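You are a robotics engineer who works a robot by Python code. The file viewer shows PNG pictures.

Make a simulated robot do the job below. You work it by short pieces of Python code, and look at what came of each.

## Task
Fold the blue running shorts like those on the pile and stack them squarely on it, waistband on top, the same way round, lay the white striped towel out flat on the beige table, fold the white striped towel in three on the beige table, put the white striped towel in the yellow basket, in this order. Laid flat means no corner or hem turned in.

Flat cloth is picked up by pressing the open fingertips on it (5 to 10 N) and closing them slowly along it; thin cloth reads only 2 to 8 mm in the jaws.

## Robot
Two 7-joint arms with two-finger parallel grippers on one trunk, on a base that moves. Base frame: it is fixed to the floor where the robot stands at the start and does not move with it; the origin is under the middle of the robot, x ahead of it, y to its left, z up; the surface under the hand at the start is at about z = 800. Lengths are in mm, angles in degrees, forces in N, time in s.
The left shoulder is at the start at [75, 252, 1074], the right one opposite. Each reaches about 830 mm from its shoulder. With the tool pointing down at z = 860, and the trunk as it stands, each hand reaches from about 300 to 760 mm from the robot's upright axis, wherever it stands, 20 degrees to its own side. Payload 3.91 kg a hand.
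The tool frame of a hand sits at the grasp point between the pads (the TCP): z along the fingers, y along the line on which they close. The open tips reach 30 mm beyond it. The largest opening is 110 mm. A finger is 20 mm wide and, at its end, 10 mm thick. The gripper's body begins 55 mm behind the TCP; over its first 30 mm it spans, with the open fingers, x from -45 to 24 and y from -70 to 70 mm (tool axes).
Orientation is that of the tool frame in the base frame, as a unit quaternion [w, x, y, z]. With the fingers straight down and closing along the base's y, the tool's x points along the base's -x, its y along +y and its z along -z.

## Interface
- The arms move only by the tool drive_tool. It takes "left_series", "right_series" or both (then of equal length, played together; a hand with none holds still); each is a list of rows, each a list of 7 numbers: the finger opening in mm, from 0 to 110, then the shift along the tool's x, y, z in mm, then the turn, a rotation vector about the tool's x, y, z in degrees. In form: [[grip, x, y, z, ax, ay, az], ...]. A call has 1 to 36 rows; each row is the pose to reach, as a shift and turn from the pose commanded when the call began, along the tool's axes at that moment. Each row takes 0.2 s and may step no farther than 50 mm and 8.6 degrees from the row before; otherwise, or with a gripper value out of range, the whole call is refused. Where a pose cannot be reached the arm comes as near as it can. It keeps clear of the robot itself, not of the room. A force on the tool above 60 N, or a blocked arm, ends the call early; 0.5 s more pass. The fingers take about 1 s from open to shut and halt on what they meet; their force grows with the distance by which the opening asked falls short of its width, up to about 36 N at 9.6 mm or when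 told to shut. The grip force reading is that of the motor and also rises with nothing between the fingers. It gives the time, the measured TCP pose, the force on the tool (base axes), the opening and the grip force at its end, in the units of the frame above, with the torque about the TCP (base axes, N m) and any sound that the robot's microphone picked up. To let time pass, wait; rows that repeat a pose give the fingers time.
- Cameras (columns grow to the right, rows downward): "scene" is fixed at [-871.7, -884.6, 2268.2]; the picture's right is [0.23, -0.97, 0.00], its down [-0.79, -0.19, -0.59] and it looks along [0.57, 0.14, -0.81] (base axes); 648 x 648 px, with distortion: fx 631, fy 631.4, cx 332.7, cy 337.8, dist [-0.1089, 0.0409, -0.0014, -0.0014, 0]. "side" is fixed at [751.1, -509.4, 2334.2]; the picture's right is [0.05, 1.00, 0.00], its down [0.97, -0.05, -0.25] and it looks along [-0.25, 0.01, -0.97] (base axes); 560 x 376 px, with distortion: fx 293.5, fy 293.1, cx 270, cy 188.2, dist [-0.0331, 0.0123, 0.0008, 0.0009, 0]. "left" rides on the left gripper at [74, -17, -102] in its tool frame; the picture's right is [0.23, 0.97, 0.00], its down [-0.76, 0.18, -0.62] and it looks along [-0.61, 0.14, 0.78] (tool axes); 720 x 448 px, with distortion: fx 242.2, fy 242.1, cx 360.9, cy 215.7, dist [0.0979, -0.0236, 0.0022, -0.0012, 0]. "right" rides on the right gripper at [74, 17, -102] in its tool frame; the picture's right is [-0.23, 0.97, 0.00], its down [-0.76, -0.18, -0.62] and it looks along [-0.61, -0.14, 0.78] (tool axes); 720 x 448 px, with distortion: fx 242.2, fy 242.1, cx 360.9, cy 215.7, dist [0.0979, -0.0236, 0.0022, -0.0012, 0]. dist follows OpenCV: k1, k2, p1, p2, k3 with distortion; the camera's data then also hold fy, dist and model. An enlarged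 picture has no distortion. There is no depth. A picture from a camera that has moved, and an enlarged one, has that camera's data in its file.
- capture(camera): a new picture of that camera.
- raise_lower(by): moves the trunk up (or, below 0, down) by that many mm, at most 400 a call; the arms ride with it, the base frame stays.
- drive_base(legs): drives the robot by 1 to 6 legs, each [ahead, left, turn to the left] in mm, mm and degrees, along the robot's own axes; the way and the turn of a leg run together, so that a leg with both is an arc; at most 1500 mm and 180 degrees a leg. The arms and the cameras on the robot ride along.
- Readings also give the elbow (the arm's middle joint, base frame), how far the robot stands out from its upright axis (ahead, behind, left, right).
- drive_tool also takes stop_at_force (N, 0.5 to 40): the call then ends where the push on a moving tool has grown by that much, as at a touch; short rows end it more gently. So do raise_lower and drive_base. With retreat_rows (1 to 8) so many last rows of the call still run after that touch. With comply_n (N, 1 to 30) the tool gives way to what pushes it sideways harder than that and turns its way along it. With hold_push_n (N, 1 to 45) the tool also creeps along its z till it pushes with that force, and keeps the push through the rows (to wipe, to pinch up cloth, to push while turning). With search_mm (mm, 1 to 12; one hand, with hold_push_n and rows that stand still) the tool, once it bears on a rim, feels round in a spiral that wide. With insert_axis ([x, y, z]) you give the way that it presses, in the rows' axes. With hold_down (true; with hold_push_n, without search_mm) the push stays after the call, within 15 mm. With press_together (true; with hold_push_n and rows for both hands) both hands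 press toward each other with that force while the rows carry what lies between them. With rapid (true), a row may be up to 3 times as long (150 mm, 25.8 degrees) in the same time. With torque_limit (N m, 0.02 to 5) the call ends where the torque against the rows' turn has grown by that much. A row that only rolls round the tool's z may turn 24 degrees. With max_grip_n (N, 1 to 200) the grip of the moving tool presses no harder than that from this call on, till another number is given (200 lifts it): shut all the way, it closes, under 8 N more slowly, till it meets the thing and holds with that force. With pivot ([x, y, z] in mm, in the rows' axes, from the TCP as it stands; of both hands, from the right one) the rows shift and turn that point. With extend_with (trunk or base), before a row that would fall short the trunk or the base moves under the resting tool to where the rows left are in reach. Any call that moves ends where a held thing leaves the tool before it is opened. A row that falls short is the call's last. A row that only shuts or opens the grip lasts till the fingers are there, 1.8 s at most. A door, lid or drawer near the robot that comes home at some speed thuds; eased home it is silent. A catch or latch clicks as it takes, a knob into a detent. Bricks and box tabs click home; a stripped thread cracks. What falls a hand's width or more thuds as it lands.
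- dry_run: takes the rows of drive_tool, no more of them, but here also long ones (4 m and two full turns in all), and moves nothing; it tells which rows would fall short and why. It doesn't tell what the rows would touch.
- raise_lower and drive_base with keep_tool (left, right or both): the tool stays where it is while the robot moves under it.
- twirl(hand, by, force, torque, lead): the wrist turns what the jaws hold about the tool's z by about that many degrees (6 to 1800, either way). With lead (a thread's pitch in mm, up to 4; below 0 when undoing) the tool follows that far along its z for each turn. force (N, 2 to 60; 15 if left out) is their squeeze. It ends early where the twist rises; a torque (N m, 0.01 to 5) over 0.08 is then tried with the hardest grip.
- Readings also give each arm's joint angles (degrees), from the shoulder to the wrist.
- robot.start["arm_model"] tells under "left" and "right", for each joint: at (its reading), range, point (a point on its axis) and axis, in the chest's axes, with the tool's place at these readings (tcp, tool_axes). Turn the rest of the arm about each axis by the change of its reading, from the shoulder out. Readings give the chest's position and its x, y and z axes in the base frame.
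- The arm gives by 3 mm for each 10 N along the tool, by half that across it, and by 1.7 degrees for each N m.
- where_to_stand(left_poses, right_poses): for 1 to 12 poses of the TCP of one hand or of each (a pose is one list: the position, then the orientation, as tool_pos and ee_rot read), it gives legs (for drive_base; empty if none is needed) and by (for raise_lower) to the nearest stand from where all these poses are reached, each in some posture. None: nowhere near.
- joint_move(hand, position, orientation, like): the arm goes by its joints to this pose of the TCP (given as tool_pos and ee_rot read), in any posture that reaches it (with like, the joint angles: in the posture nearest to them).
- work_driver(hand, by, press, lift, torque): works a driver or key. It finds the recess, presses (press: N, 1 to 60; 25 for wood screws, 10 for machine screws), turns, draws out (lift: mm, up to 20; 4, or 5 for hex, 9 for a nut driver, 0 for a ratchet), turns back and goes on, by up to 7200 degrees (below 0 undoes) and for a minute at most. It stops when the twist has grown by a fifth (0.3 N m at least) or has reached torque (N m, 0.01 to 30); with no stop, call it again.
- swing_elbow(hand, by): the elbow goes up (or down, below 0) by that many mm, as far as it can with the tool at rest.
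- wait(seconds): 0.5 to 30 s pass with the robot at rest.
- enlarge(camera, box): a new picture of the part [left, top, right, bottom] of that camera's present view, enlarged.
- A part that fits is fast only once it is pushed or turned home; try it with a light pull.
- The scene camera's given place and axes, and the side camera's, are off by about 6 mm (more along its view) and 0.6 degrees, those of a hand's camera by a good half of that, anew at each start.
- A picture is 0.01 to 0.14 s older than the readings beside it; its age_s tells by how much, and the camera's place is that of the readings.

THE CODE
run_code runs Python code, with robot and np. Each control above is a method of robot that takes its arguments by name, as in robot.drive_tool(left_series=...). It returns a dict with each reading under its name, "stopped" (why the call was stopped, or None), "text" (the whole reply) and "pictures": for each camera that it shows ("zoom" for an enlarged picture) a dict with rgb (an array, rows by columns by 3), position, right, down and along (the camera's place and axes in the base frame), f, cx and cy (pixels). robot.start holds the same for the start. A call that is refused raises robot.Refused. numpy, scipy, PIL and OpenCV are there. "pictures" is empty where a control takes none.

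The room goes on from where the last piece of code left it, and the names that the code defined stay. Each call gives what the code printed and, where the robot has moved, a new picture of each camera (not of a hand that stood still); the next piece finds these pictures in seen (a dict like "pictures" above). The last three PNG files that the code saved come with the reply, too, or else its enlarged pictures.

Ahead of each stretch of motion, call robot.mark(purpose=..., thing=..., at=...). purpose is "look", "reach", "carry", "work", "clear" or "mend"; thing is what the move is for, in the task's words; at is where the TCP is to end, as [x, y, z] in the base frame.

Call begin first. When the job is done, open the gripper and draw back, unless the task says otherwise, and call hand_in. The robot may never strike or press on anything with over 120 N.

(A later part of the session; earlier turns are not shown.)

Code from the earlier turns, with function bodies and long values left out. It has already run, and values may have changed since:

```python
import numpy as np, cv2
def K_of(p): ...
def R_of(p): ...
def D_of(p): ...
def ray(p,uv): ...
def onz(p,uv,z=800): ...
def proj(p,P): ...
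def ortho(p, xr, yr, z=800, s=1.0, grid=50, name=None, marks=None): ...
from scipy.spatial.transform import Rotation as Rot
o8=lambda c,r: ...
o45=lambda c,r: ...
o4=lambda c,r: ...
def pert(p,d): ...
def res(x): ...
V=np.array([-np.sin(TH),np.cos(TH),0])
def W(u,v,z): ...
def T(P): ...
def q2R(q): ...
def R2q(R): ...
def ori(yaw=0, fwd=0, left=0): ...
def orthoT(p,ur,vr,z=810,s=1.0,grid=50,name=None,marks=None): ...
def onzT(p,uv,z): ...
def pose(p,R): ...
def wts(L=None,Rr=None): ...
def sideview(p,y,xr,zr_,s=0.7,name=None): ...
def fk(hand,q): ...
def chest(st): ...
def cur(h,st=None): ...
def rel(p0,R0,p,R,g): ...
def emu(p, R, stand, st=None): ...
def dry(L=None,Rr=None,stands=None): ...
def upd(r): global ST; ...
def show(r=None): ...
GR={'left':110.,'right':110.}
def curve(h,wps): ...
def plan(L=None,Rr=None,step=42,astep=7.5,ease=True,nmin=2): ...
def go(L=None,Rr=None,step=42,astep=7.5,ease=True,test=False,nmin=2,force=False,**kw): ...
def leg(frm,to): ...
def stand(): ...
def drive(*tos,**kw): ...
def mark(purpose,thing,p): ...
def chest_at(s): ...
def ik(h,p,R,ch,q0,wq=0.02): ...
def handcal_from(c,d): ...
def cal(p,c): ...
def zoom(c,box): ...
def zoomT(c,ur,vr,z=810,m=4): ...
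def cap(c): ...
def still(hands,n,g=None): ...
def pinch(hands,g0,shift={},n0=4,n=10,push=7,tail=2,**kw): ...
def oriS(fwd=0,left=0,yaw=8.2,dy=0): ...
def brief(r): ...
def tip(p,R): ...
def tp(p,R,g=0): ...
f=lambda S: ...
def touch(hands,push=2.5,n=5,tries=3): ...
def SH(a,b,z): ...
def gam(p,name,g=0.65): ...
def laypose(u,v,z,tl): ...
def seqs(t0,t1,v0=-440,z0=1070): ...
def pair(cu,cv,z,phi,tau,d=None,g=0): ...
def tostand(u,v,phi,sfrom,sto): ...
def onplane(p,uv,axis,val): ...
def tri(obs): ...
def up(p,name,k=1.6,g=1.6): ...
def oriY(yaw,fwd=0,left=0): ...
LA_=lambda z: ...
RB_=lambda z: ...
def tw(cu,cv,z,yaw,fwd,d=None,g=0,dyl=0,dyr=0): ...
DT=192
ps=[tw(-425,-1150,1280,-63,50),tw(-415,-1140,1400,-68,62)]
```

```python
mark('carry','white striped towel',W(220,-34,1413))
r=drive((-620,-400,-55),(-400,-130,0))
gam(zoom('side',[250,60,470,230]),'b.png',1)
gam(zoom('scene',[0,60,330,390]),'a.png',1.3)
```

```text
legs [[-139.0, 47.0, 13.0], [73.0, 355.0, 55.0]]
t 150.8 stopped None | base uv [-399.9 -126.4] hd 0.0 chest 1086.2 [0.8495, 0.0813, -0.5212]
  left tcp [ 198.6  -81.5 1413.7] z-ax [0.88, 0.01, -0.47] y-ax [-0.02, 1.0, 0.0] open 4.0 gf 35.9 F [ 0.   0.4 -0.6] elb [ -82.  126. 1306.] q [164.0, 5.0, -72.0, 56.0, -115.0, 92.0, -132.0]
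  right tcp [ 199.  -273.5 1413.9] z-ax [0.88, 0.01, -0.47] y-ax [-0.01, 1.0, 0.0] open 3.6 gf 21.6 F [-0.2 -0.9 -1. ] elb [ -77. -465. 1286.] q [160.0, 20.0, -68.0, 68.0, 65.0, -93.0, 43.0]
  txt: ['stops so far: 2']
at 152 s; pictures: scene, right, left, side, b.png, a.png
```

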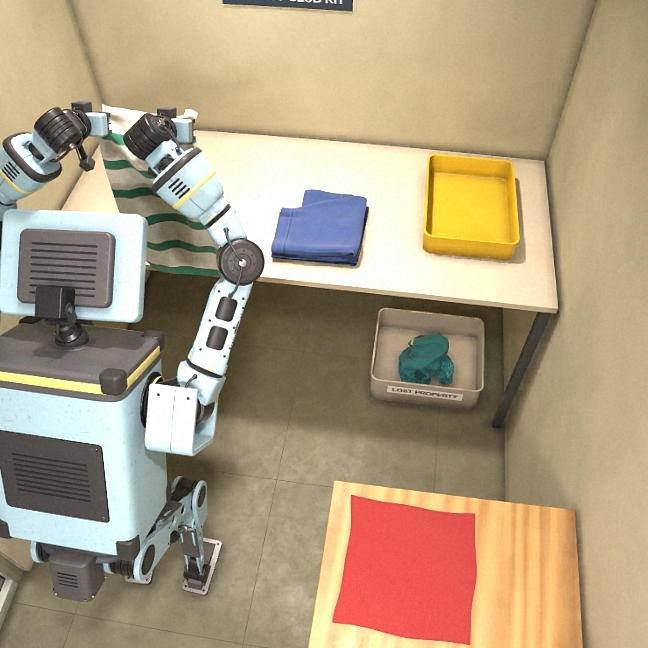

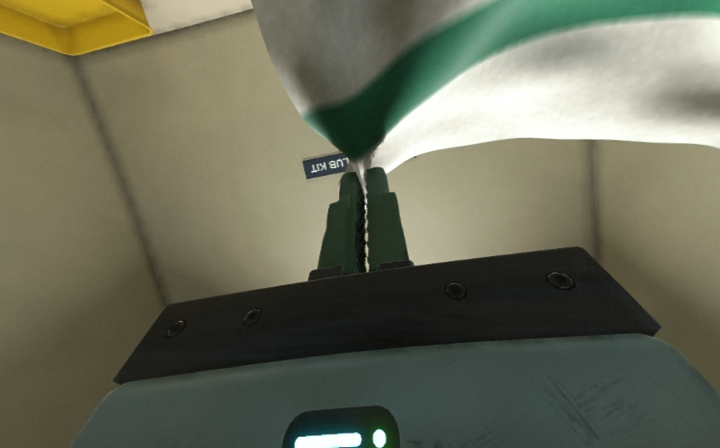

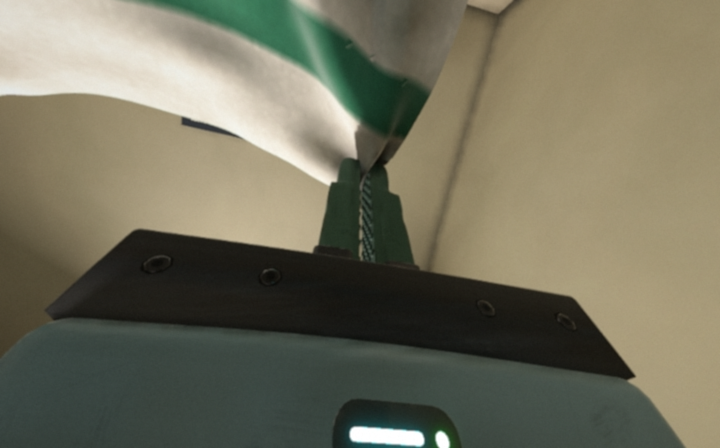

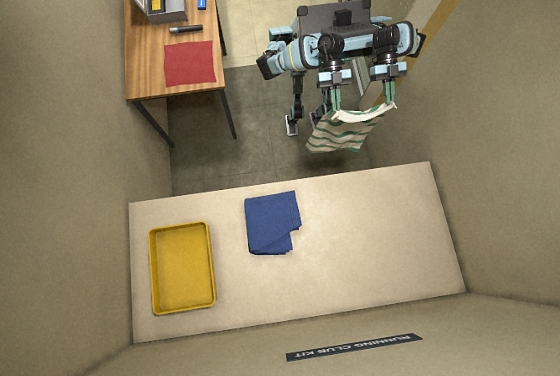

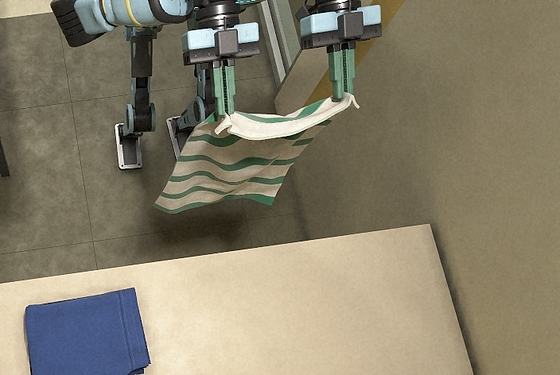

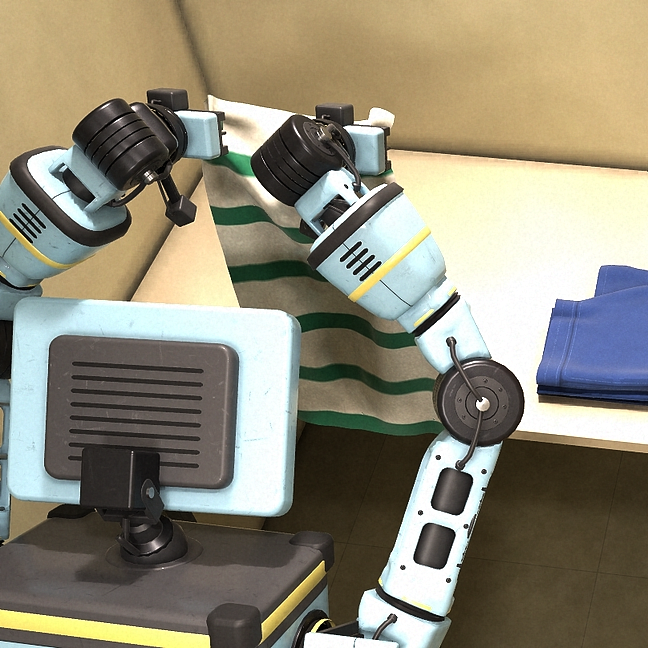

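```python
def frontview(p,u,vr,zr_,s=1.0,name=None):
    q=dict(p); M=np.array([[0,0,1],[0,1,0],[-1,0,0.]])
    for k in('position','right','down','along'): q[k]=M@T(p[k])
    return ortho(q,zr_,vr,z=-u,s=s,grid=50,name=name)
zz=zoom('side',[298,88,408,162]); up(zz,'b.png',1.8,0.9)
frontview(zoom('scene',[80,90,260,290]),222,(-400,50),(780,1480),s=1.3,name='a.png')
frontview(zz,222,(-400,50),(780,1480),s=1.3,name='c.png')
```

```text
at 155 s; pictures: b.png, a.png, c.png
```

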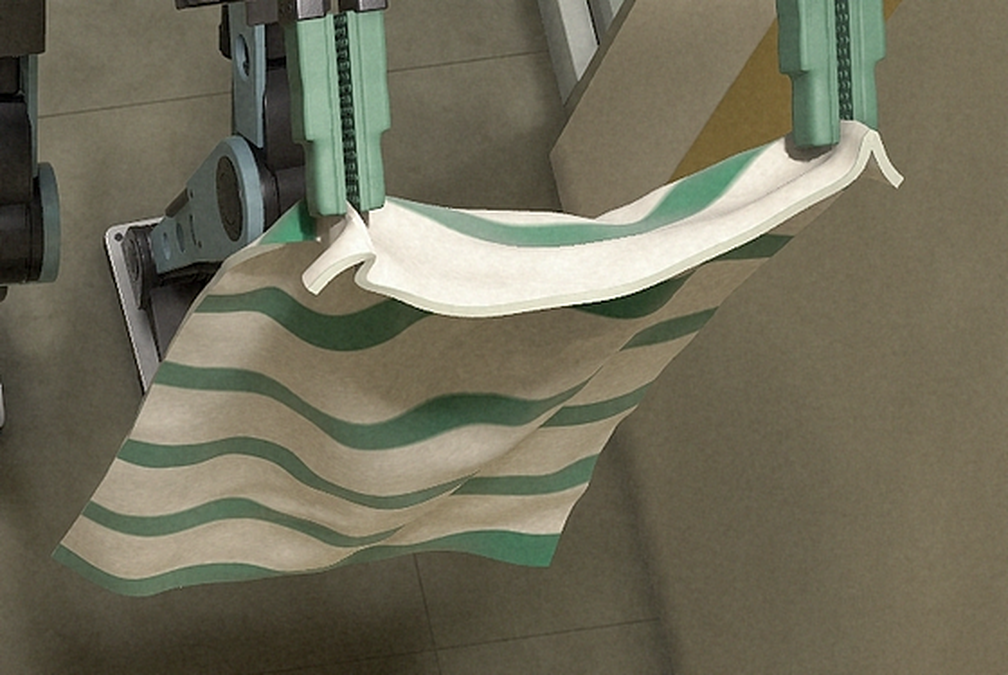

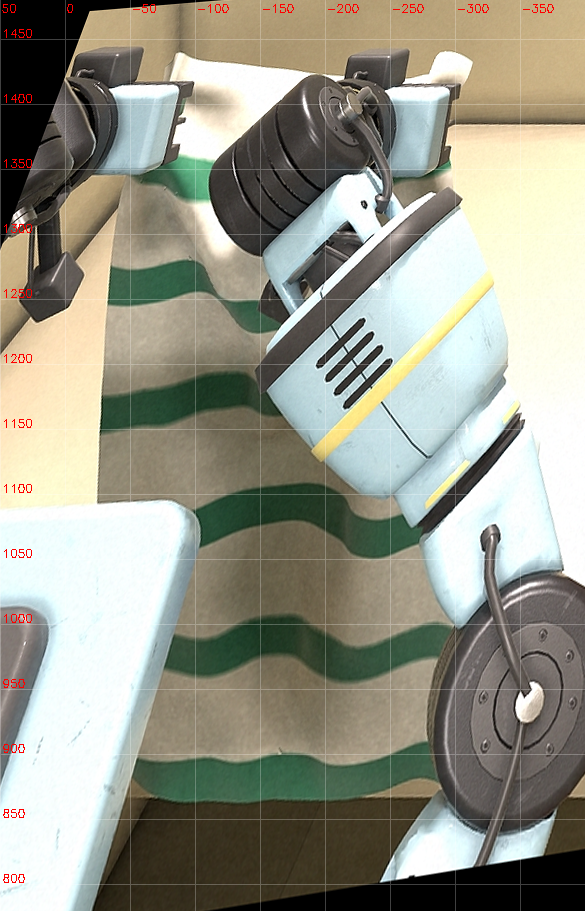

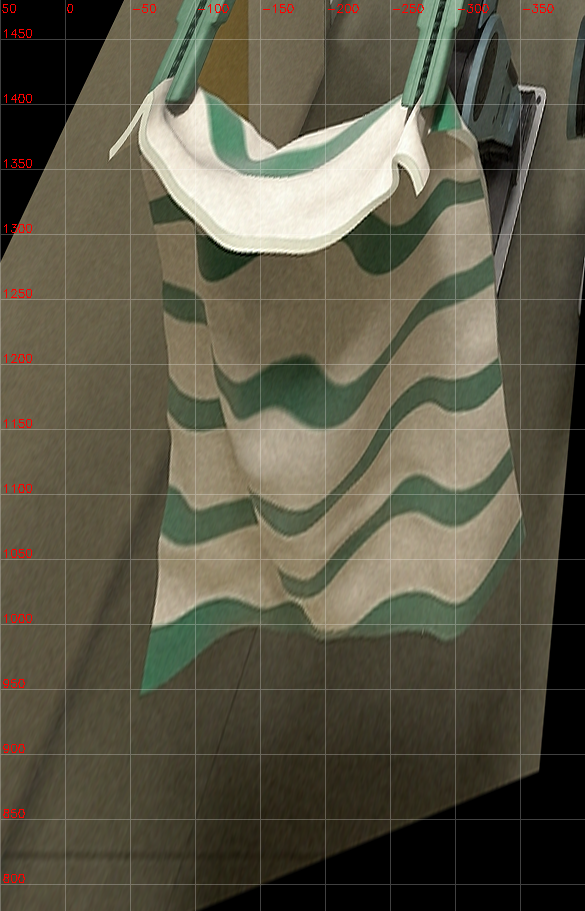

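```python
DT=196
ps=[tw(225,-160,1230,0,45),tw(222,-140,1050,0,28),tw(222,-128,920,0,15)]
mark('carry','white striped towel',W(800,-30,950))
r=go(L=[p[0] for p in ps],Rr=[p[1] for p in ps],step=32,astep=5)
r=drive((-110,-126,0))
gam(zoom('side',[270,130,440,290]),'b.png',1)
```

```text
t 159.2 stopped None | base uv [-399.8 -126.1] hd 0.2 chest 1086.6 [0.8499, 0.0813, -0.5206]
  left tcp [214.6 -29.5 948.2] z-ax [0.26, -0.0, -0.97] y-ax [-0.0, 1.0, -0.0] open 4.0 gf 36.0 F [-0.2  0.1 -0.1] elb [  -5.  224. 1087.] q [122.0, 22.0, -82.0, 84.0, -103.0, 91.0, -119.0]
  right tcp [ 213.9 -224.8  948.7] z-ax [0.26, -0.01, -0.97] y-ax [0.01, 1.0, -0.01] open 3.6 gf 21.9 F [ 0.3 -0.5 -1. ] elb [  -3. -478. 1080.] q [121.0, 23.0, -80.0, 85.0, 75.0, -93.0, 61.0]
  txt: ["left joints allow a turn about the tool's z of: [50.0, -300.0]", "right joints allow a turn about the tool's z of: [120.0, -230.0]", 'stops so far: 2']
legs [[290.0, -0.0, -0.0]]
t 161.7 stopped None | base uv [-109.4 -128.1] hd -0.2 chest 1086.8 [0.8503, 0.0753, -0.5209]
  left tcp [502.5 -34.3 948.7] z-ax [0.26, -0.0, -0.97] y-ax [0.0, 1.0, -0.0] open 4.0 gf 35.8 F [-0.2  0.3 -0.2] elb [ 286.  222. 1087.] q [123.0, 22.0, -82.0, 84.0, -103.0, 91.0, -119.0]
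  right tcp [ 500.6 -230.1  948.8] z-ax [0.26, -0.01, -0.97] y-ax [0.01, 1.0, -0.0] open 3.6 gf 21.5 F [-0.  -0.4 -0.8] elb [ 282. -482. 1080.] q [121.0, 23.0, -80.0, 85.0, 75.0, -93.0, 61.0]
  txt: ['stops so far: 2']
at 162 s; pictures: scene, right, left, side, b.png
```

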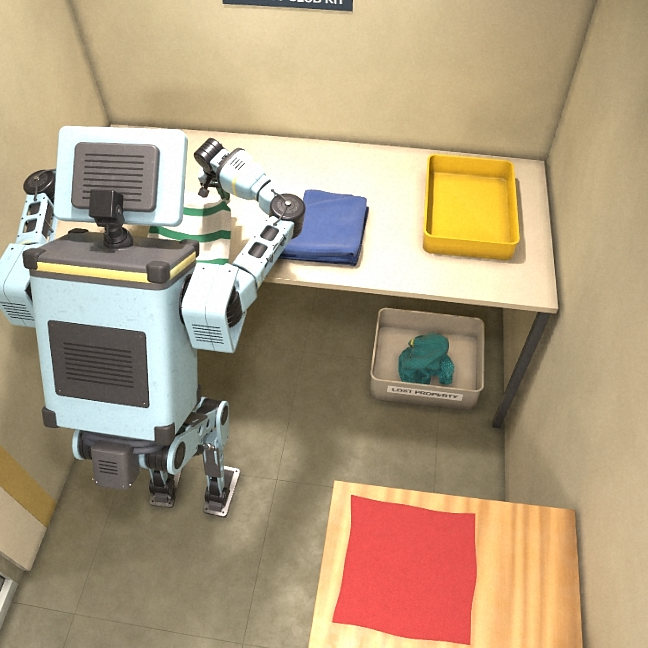

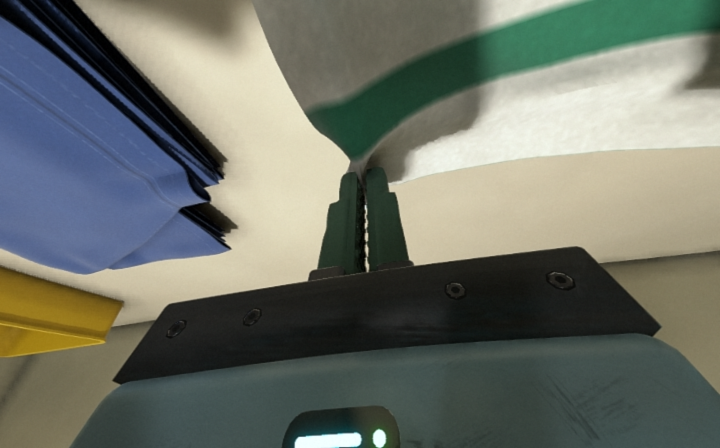

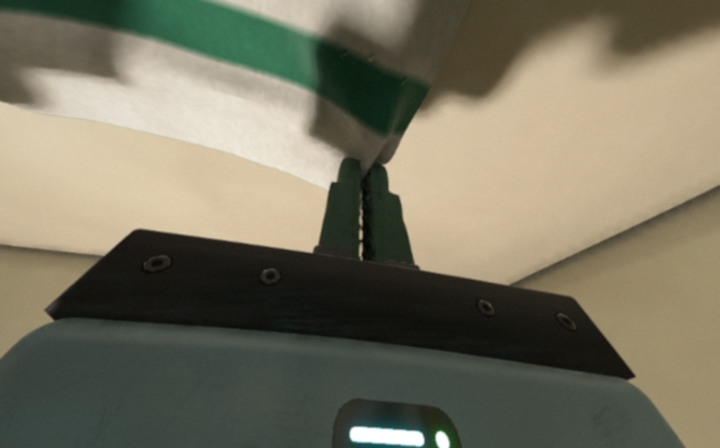

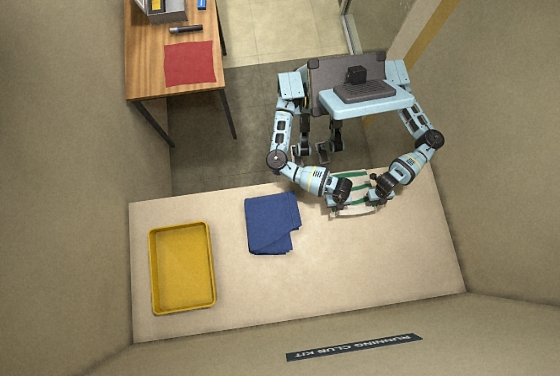

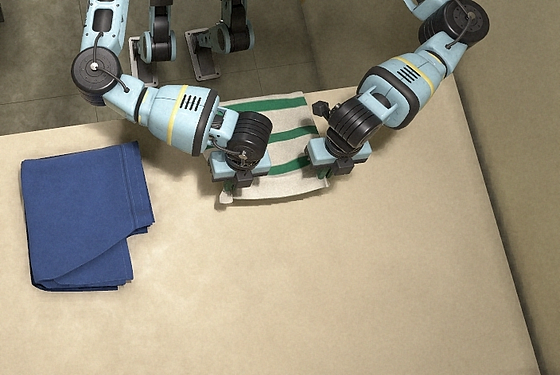

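```python
mark('carry','white striped towel',W(850,-32,845))
r=drive((195,-128,0))
ps=[tw(840,-131,860,0,8),tw(852,-131,822,0,3)]
r=go(L=[p[0] for p in ps],Rr=[p[1] for p in ps],step=20,astep=5)
orthoT(zoomT('side',(280,950),(-400,150)),(250,980),(-450,200),z=806,s=1.2,name='a.png')
gam(zoom('right',[200,0,560,240]),'b.png',1.1); gam(zoom('left',[170,0,530,240]),'c.png',1.1)
```

```text
legs [[304.0, 1.0, 0.0]]
t 165.2 stopped None | base uv [ 190.8 -129.3] hd 0.0 chest 1086.8 [0.8501, 0.0766, -0.5211]
  left tcp [802.1 -33.3 948.5] z-ax [0.26, -0.0, -0.97] y-ax [0.0, 1.0, -0.0] open 4.0 gf 36.3 F [-0.2  0.1 -0.3] elb [ 585.  223. 1087.] q [123.0, 22.0, -82.0, 84.0, -103.0, 91.0, -119.0]
  right tcp [ 800.9 -228.9  948.8] z-ax [0.26, -0.01, -0.97] y-ax [0.01, 1.0, -0.0] open 3.6 gf 22.0 F [ 0.4 -0.4 -0.9] elb [ 582. -481. 1080.] q [121.0, 23.0, -80.0, 85.0, 75.0, -93.0, 61.0]
  txt: ['stops so far: 2']
t 167.0 stopped None | base uv [ 191.1 -129.3] hd 0.0 chest 1086.8 [0.8503, 0.0766, -0.5206]
  left tcp [850.8 -32.8 852.2] z-ax [0.06, -0.0, -1.0] y-ax [0.0, 1.0, -0.0] open 4.0 gf 35.7 F [ 0.   0.1 -0.2] elb [ 597.  157. 1045.] q [115.0, 11.0, -84.0, 54.0, -100.0, 88.0, -137.0]
  right tcp [ 850.  -228.8  852.5] z-ax [0.06, 0.0, -1.0] y-ax [-0.0, 1.0, 0.0] open 3.6 gf 21.7 F [-0.  -1.1 -0.4] elb [ 594. -417. 1037.] q [114.0, 12.0, -81.0, 55.0, 77.0, -90.0, 43.0]
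  txt: ["left joints allow a turn about the tool's z of: [30.0, -310.0]", "right joints allow a turn about the tool's z of: [130.0, -210.0]", 'stops so far: 2']
at 167 s; pictures: scene, right, left, side, a.png, b.png, c.png
```

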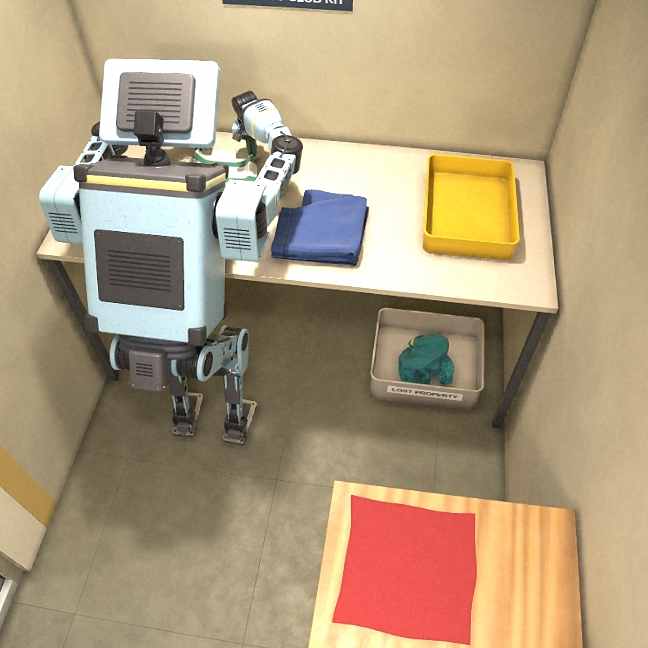

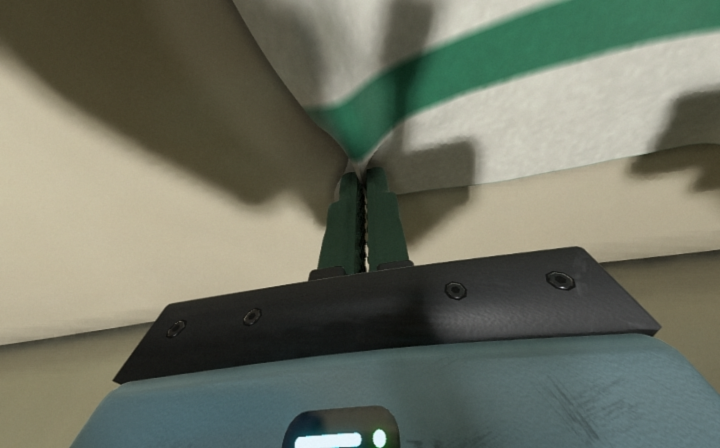

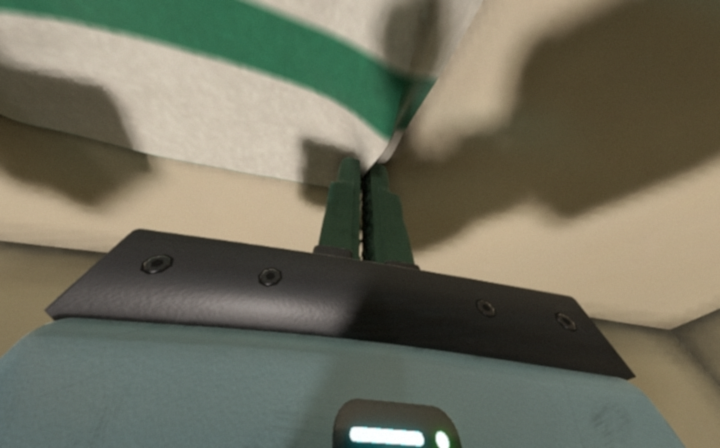

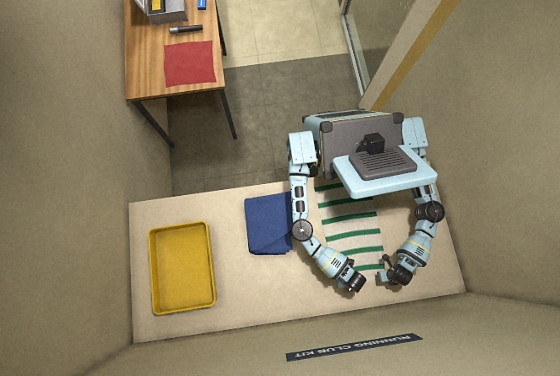

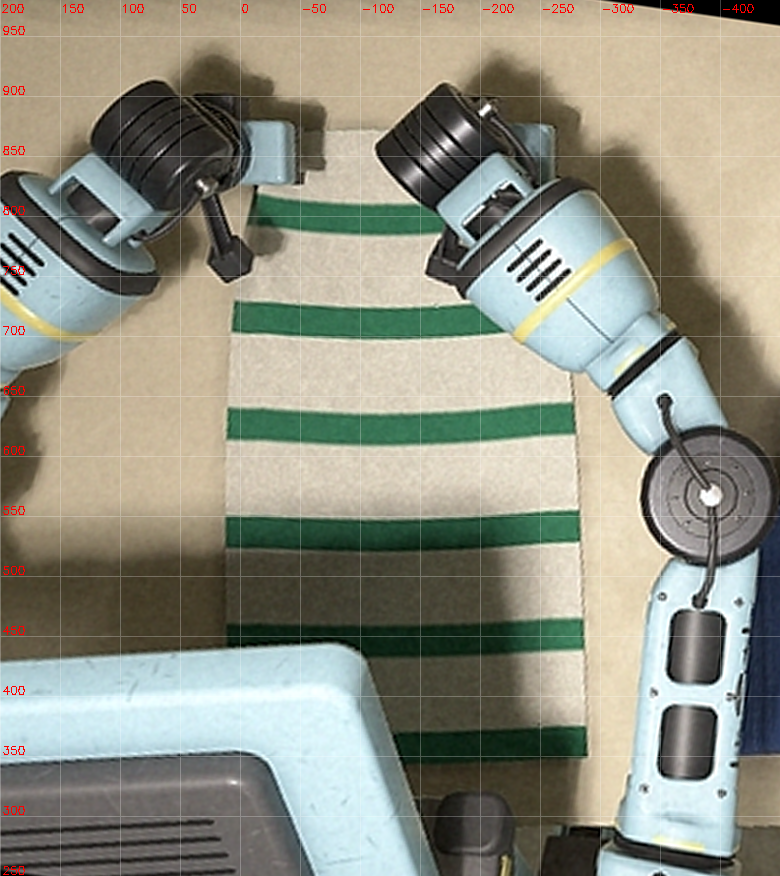

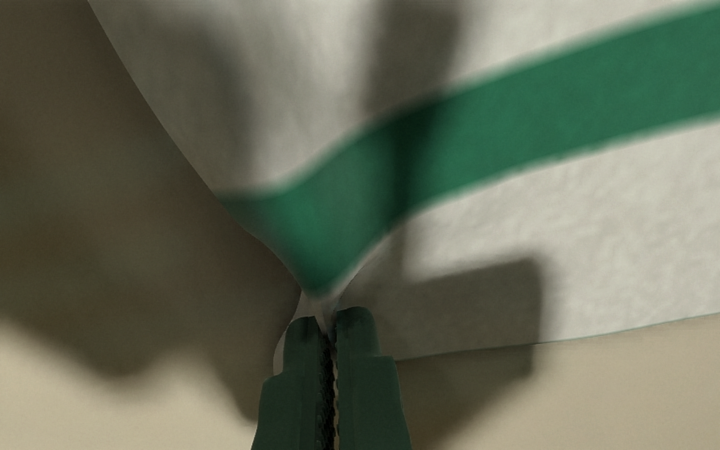

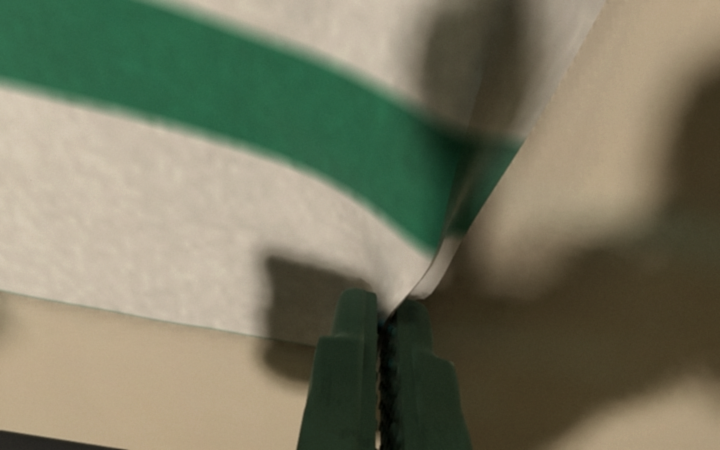

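```python
mark('work','white striped towel',W(853,-10,835))
ps=[tw(853,-131,809,0,0,d=188)]
r=go(L=[p[0] for p in ps],Rr=[p[1] for p in ps],step=7,astep=5)
def unpinch(hands,g1,shift,extra=0,n0=4,n=6,push=3):
    s={}
    for h in hands:
        k=shift[h]; rows=[[0,0,0,0,0,0,0]]*n0
        for i in range(1,n+1):
            g=6+(g1-6)*i/n; rows.append([g,0,k*((g-4)/2+extra*i/n),0,0,0,0])
        rows+=[rows[-1]]
        s[h+'_series']=[[float(a) for a in r] for r in rows]; GR[h]=float(g1)
    r=upd(robot.drive_tool(**s,hold_push_n=push)); show(r); return r
r=unpinch(['left','right'],46,{'left':1,'right':-1},extra=3)
gam(zoom('right',[200,0,560,240]),'b.png',1.1); gam(zoom('left',[170,0,530,240]),'c.png',1.1)
```

```text
t 168.1 stopped None | base uv [ 191.1 -129.3] hd 0.0 chest 1086.9 [0.8506, 0.0767, -0.5202]
  left tcp [852.  -36.7 839.7] z-ax [0.0, 0.0, -1.0] y-ax [0.0, 1.0, 0.0] open 4.0 gf 36.0 F [0.  0.  0.1] elb [ 597.  137. 1040.] q [115.0, 7.0, -84.0, 47.0, -98.0, 89.0, -140.0]
  right tcp [ 853.  -224.8  841.2] z-ax [-0.0, -0.0, -1.0] y-ax [0.0, 1.0, -0.0] open 3.6 gf 22.1 F [-0.2  0.1  4.4] elb [ 596. -394. 1034.] q [113.0, 8.0, -80.0, 47.0, 78.0, -91.0, 39.0]
  txt: ["left joints allow a turn about the tool's z of: [30.0, -310.0]", "right joints allow a turn about the tool's z of: [130.0, -210.0]", 'stops so far: 2']
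t 170.7 stopped None | base uv [ 191.1 -129.3] hd 0.0 chest 1086.9 [0.8505, 0.0767, -0.5203]
  left tcp [852.6 -13.9 834.1] z-ax [-0.0, -0.0, -1.0] y-ax [-0.0, 1.0, -0.0] open 46.2 gf 0.1 F [ 0.3 -0.9  2.2] elb [ 596.  156. 1036.] q [114.0, 10.0, -84.0, 50.0, -98.0, 88.0, -141.0]
  right tcp [ 853.3 -249.1  836.3] z-ax [0.0, 0.0, -1.0] y-ax [0.0, 1.0, 0.0] open 46.5 gf 0.1 F [0.2 0.9 2.4] elb [ 594. -415. 1029.] q [112.0, 11.0, -80.0, 50.0, 78.0, -91.0, 38.0]
  txt: ["left joints allow a turn about the tool's z of: [30.0, -310.0]", "right joints allow a turn about the tool's z of: [130.0, -210.0]", 'stops so far: 2']
at 171 s; pictures: scene, right, left, side, b.png, c.png
```

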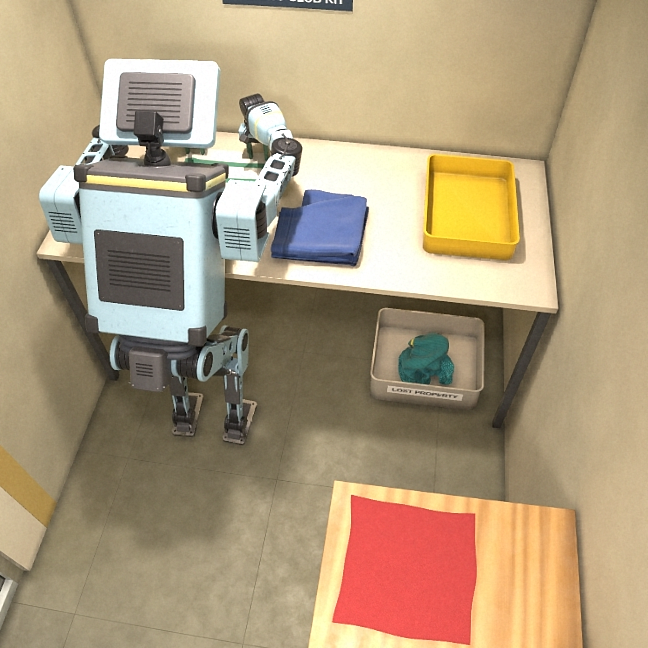

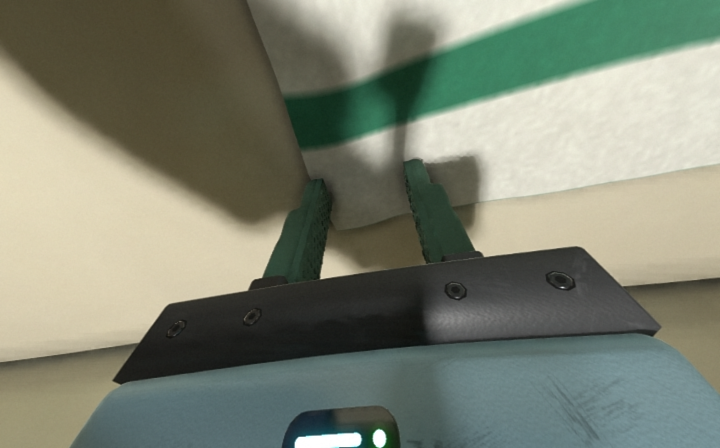

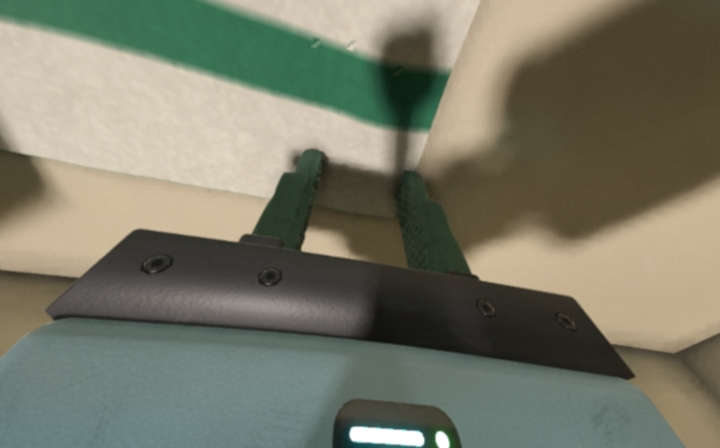

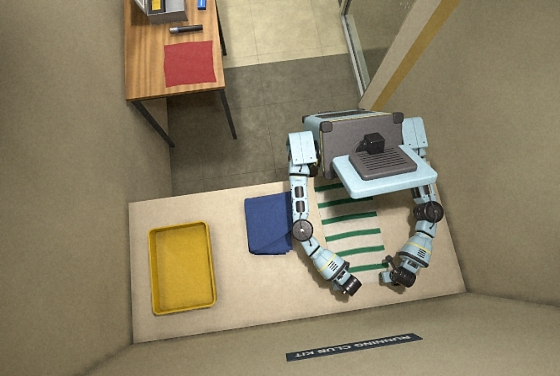

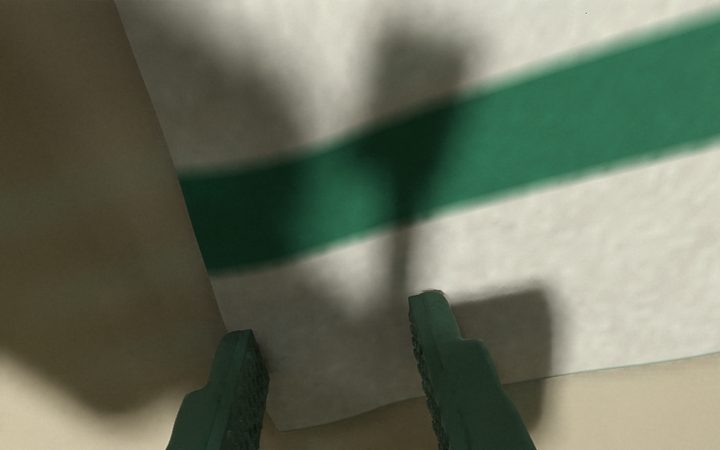

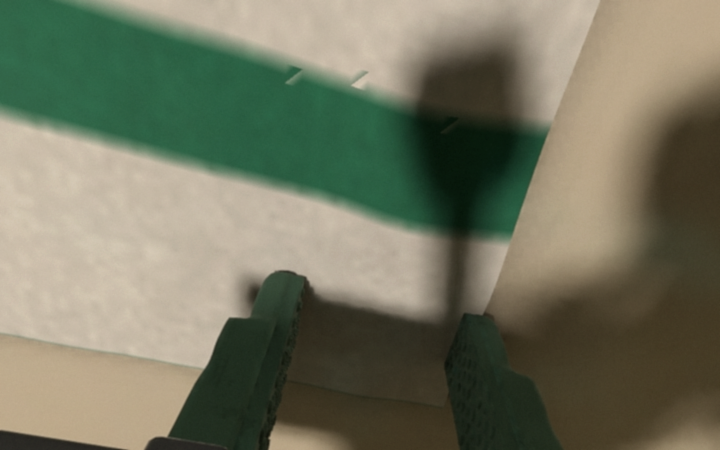

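```python
mark('clear','white striped towel',W(820,-5,965))
r=go(L=[(W(852,-14,865),ori(0),46),(W(835,-5,930),ori(45,3),40),(W(820,-5,965),ori(90,8),34)],Rr=[(W(853,-249,867),ori(0),46),(W(835,-255,930),ori(45,3),40),(W(820,-258,965),ori(90,8),34)],step=30,astep=7.5)
r=upd(robot.wait(seconds=2))
orthoT(zoomT('side',(280,950),(-400,150)),(250,980),(-450,200),z=806,s=1.2,name='a.png')
orthoT(cap('left'),(250,980),(-450,200),z=804,s=1.2,name='b.png')
orthoT(cap('right'),(250,980),(-450,200),z=804,s=1.2,name='c.png')
```

```text
t 174.1 stopped None | base uv [ 191.1 -129.3] hd 0.0 chest 1085.8 [0.8498, 0.0766, -0.5215]
  left tcp [819.9  -4.7 963.9] z-ax [0.14, 0.0, -0.99] y-ax [-0.99, 0.0, -0.14] open 34.3 gf 0.1 F [0.1 0.4 0. ] elb [ 587.  215. 1087.] q [122.0, 21.0, -78.0, 74.0, -99.0, 98.0, -39.0]
  right tcp [ 820.4 -258.1  963.1] z-ax [0.14, -0.0, -0.99] y-ax [-0.99, -0.0, -0.14] open 34.3 gf 0.0 F [-0.2 -0.7 -0.7] elb [ 584. -476. 1091.] q [123.0, 22.0, -79.0, 74.0, 82.0, -97.0, -39.0]
  txt: ["left joints allow a turn about the tool's z of: [130.0, -210.0]", "right joints allow a turn about the tool's z of: [220.0, -130.0]", 'stops so far: 2']
at 176 s; pictures: scene, right, left, side, a.png, b.png, c.png
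```

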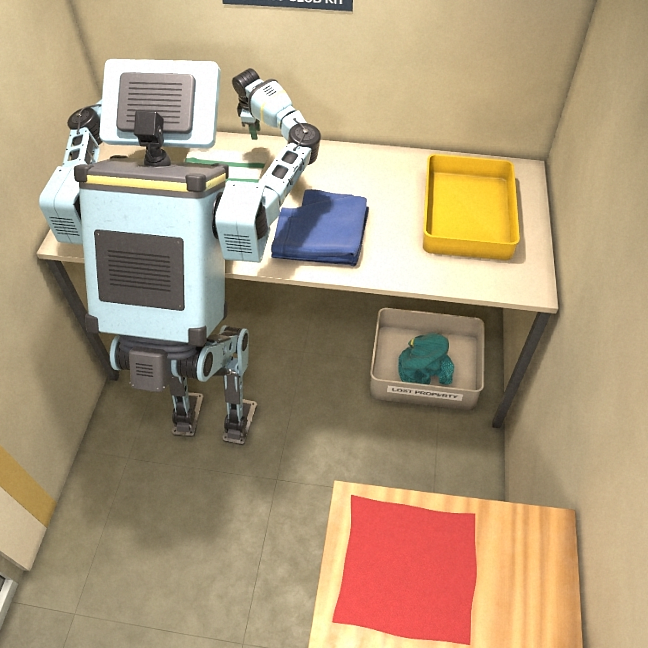

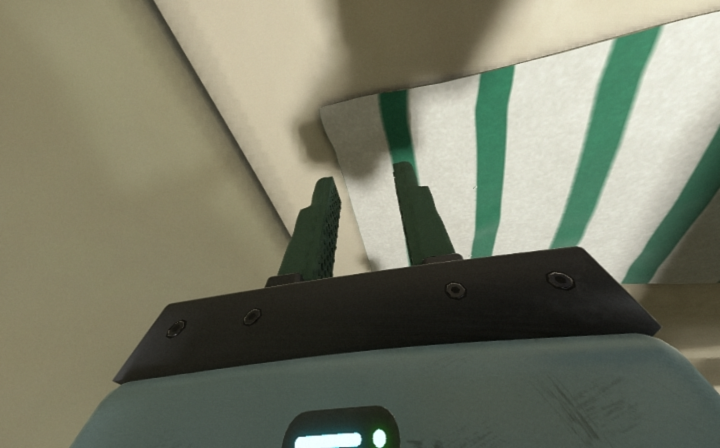

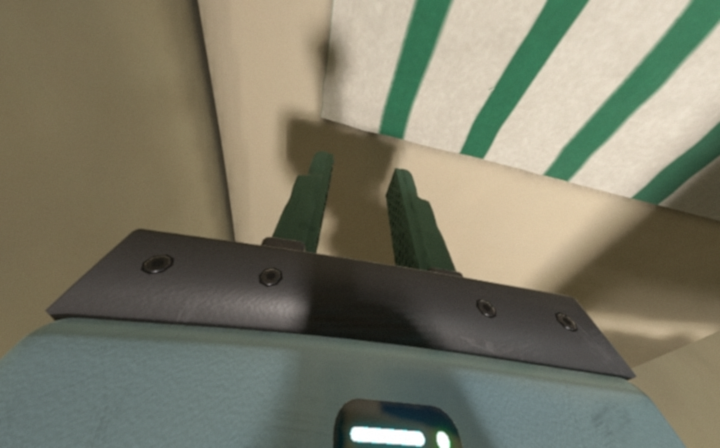

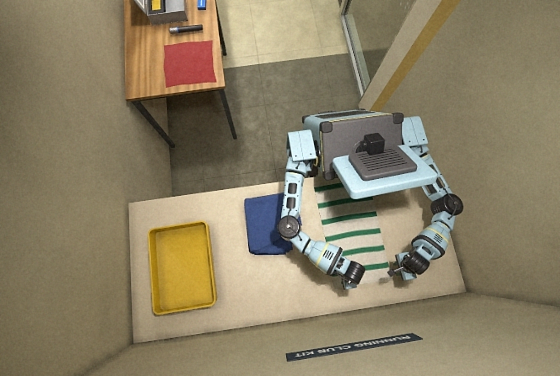

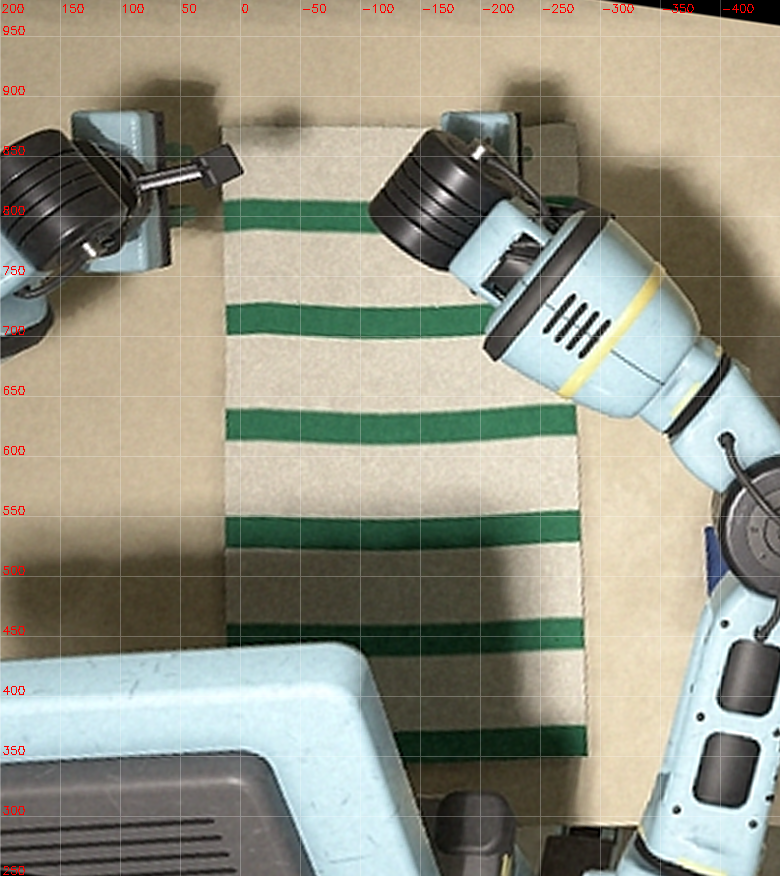

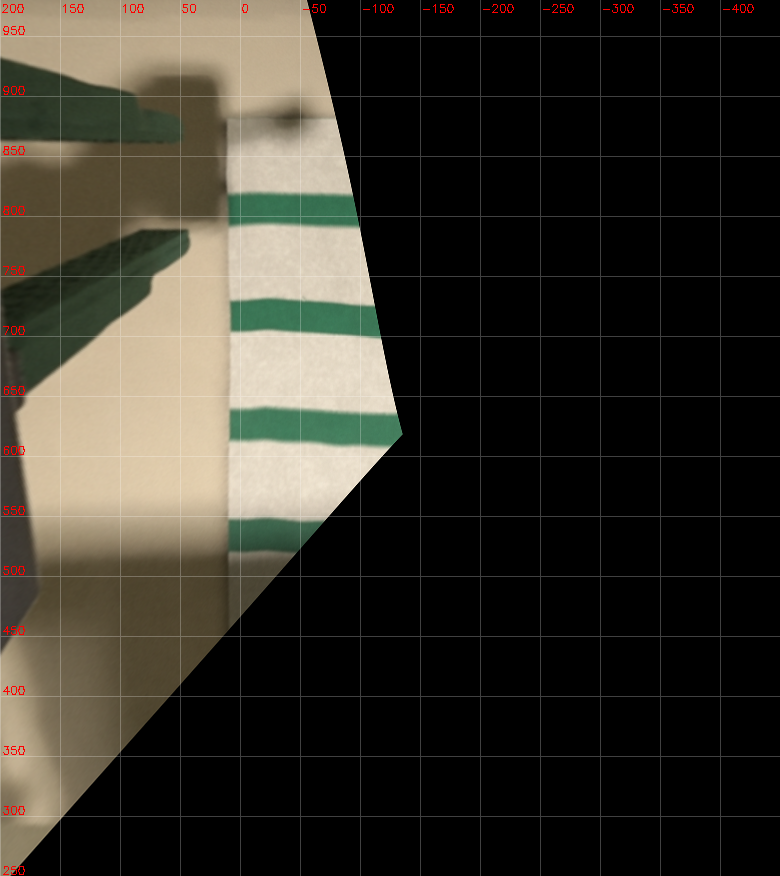

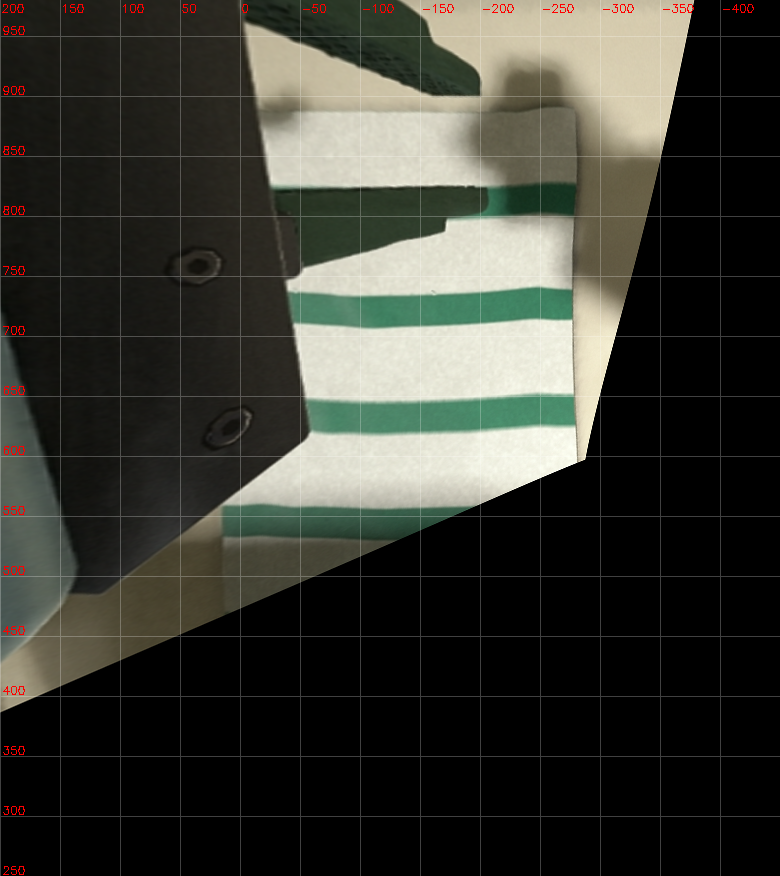

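```python
def pr2(u,z,fwd,vl=-12,vr=-262,g=0,ul=0,ur=0):
    R=ori(90,fwd); return tp(W(u+ul,vl,z),R,g),tp(W(u+ur,vr,z),R,g)
for su in(20,50,80):
    ps=[pr2(600,940,0),pr2(380,880,0),pr2(378,803,0),pr2(420,880,-3),pr2(520,915,-10),pr2(642,830,-22),pr2(700,835,-15)]
    print(su,brief(dry(f([p[0] for p in ps]),f([p[1] for p in ps]),[(su,-135,0)]*len(ps))))
```

```text
20 [('left', 'row 7 ', 'row 7: the arm is stretched; short by 56.0 mm and 7.0 degrees' | 'right', 'row 7 ', 'row 7: the arm is stretched; short by 55.0 mm and 7.0 degrees')]
50 [('left', 'row 7 ', 'row 7: the arm is stretched; short by 6.0 mm and 1.0 degrees' | 'right', 'row 7 ', 'row 7: the arm is stretched; short by 5.0 mm and 0.0 degrees')]
80 OK
at 176 s; pictures: scene, side
```

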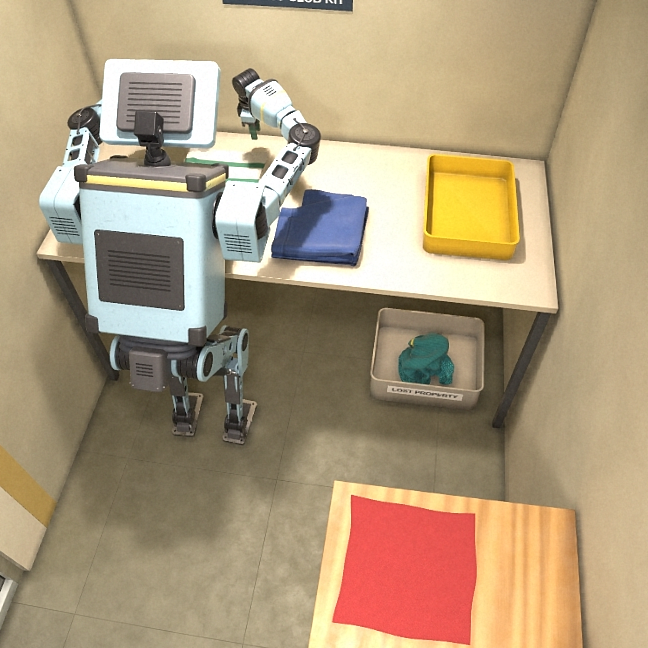

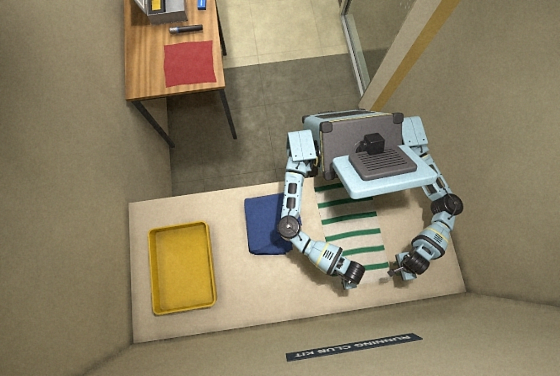

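```python
def pr2(u,z,fwd,vl=-14,vr=-262,g=0,ul=0,ur=0,ll=12):
    RL=Rot.from_rotvec(-np.radians(fwd)*V)*ori(90,0,ll); RR=ori(90,fwd)
    return tp(W(u+ul,vl,z),RL,g),tp(W(u+ur,vr,z),RR,g)
mark('reach','white striped towel',pr2(380,860,0)[0][0])
r=drive((70,-165,0))
ps=[pr2(480,915,0,g=34)]
r=go(L=[p[0] for p in ps],Rr=[p[1] for p in ps],step=36)
orthoT(zoomT('side',(280,950),(-400,150)),(250,980),(-450,200),z=806,s=1.2,name='a.png')
orthoT(cap('left'),(280,600),(-330,80),z=804,s=2,grid=20,name='b.png')
orthoT(cap('right'),(280,600),(-330,80),z=804,s=2,grid=20,name='c.png')
```

```text
legs [[-121.0, -36.0, -0.0]]
t 177.9 stopped None | base uv [  69.7 -163.2] hd -0.3 chest 1085.9 [0.8497, 0.0744, -0.5219]
  left tcp [698.5 -41.8 963.3] z-ax [0.14, 0.0, -0.99] y-ax [-0.99, 0.01, -0.14] open 34.3 gf 0.1 F [ 0.3  0.3 -0.1] elb [ 465.  178. 1087.] q [122.0, 21.0, -78.0, 73.0, -99.0, 98.0, -39.0]
  right tcp [ 698.  -294.6  962.6] z-ax [0.14, -0.0, -0.99] y-ax [-0.99, 0.0, -0.14] open 34.3 gf 0.1 F [ 0.3 -0.8 -0.8] elb [ 461. -511. 1091.] q [123.0, 22.0, -79.0, 74.0, 82.0, -97.0, -39.0]
  txt: ['stops so far: 2']
t 179.9 stopped None | base uv [  69.5 -163.2] hd -0.3 chest 1085.2 [0.8496, 0.0744, -0.5222]
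  left tcp [479.5 -20.4 944.8] z-ax [-0.0, 0.21, -0.98] y-ax [-1.0, 0.0, 0.0] open 34.3 gf 0.0 F [ 0.2 -0.  -0.4] elb [ 433.  244. 1138.] q [134.0, 33.0, -94.0, 120.0, -80.0, 100.0, -3.0]
  right tcp [ 478.7 -262.3  945.6] z-ax [0.0, 0.0, -1.0] y-ax [-1.0, 0.0, -0.0] open 34.3 gf 0.0 F [ 0.6 -0.6 -0.7] elb [ 439. -565. 1084.] q [122.0, 32.0, -80.0, 120.0, 96.0, -99.0, -2.0]
  txt: ["left joints allow a turn about the tool's z of: [170.0, -180.0]", "right joints allow a turn about the tool's z of: [170.0, -170.0]", 'stops so far: 2']
at 180 s; pictures: scene, right, left, side, a.png, b.png, c.png
```

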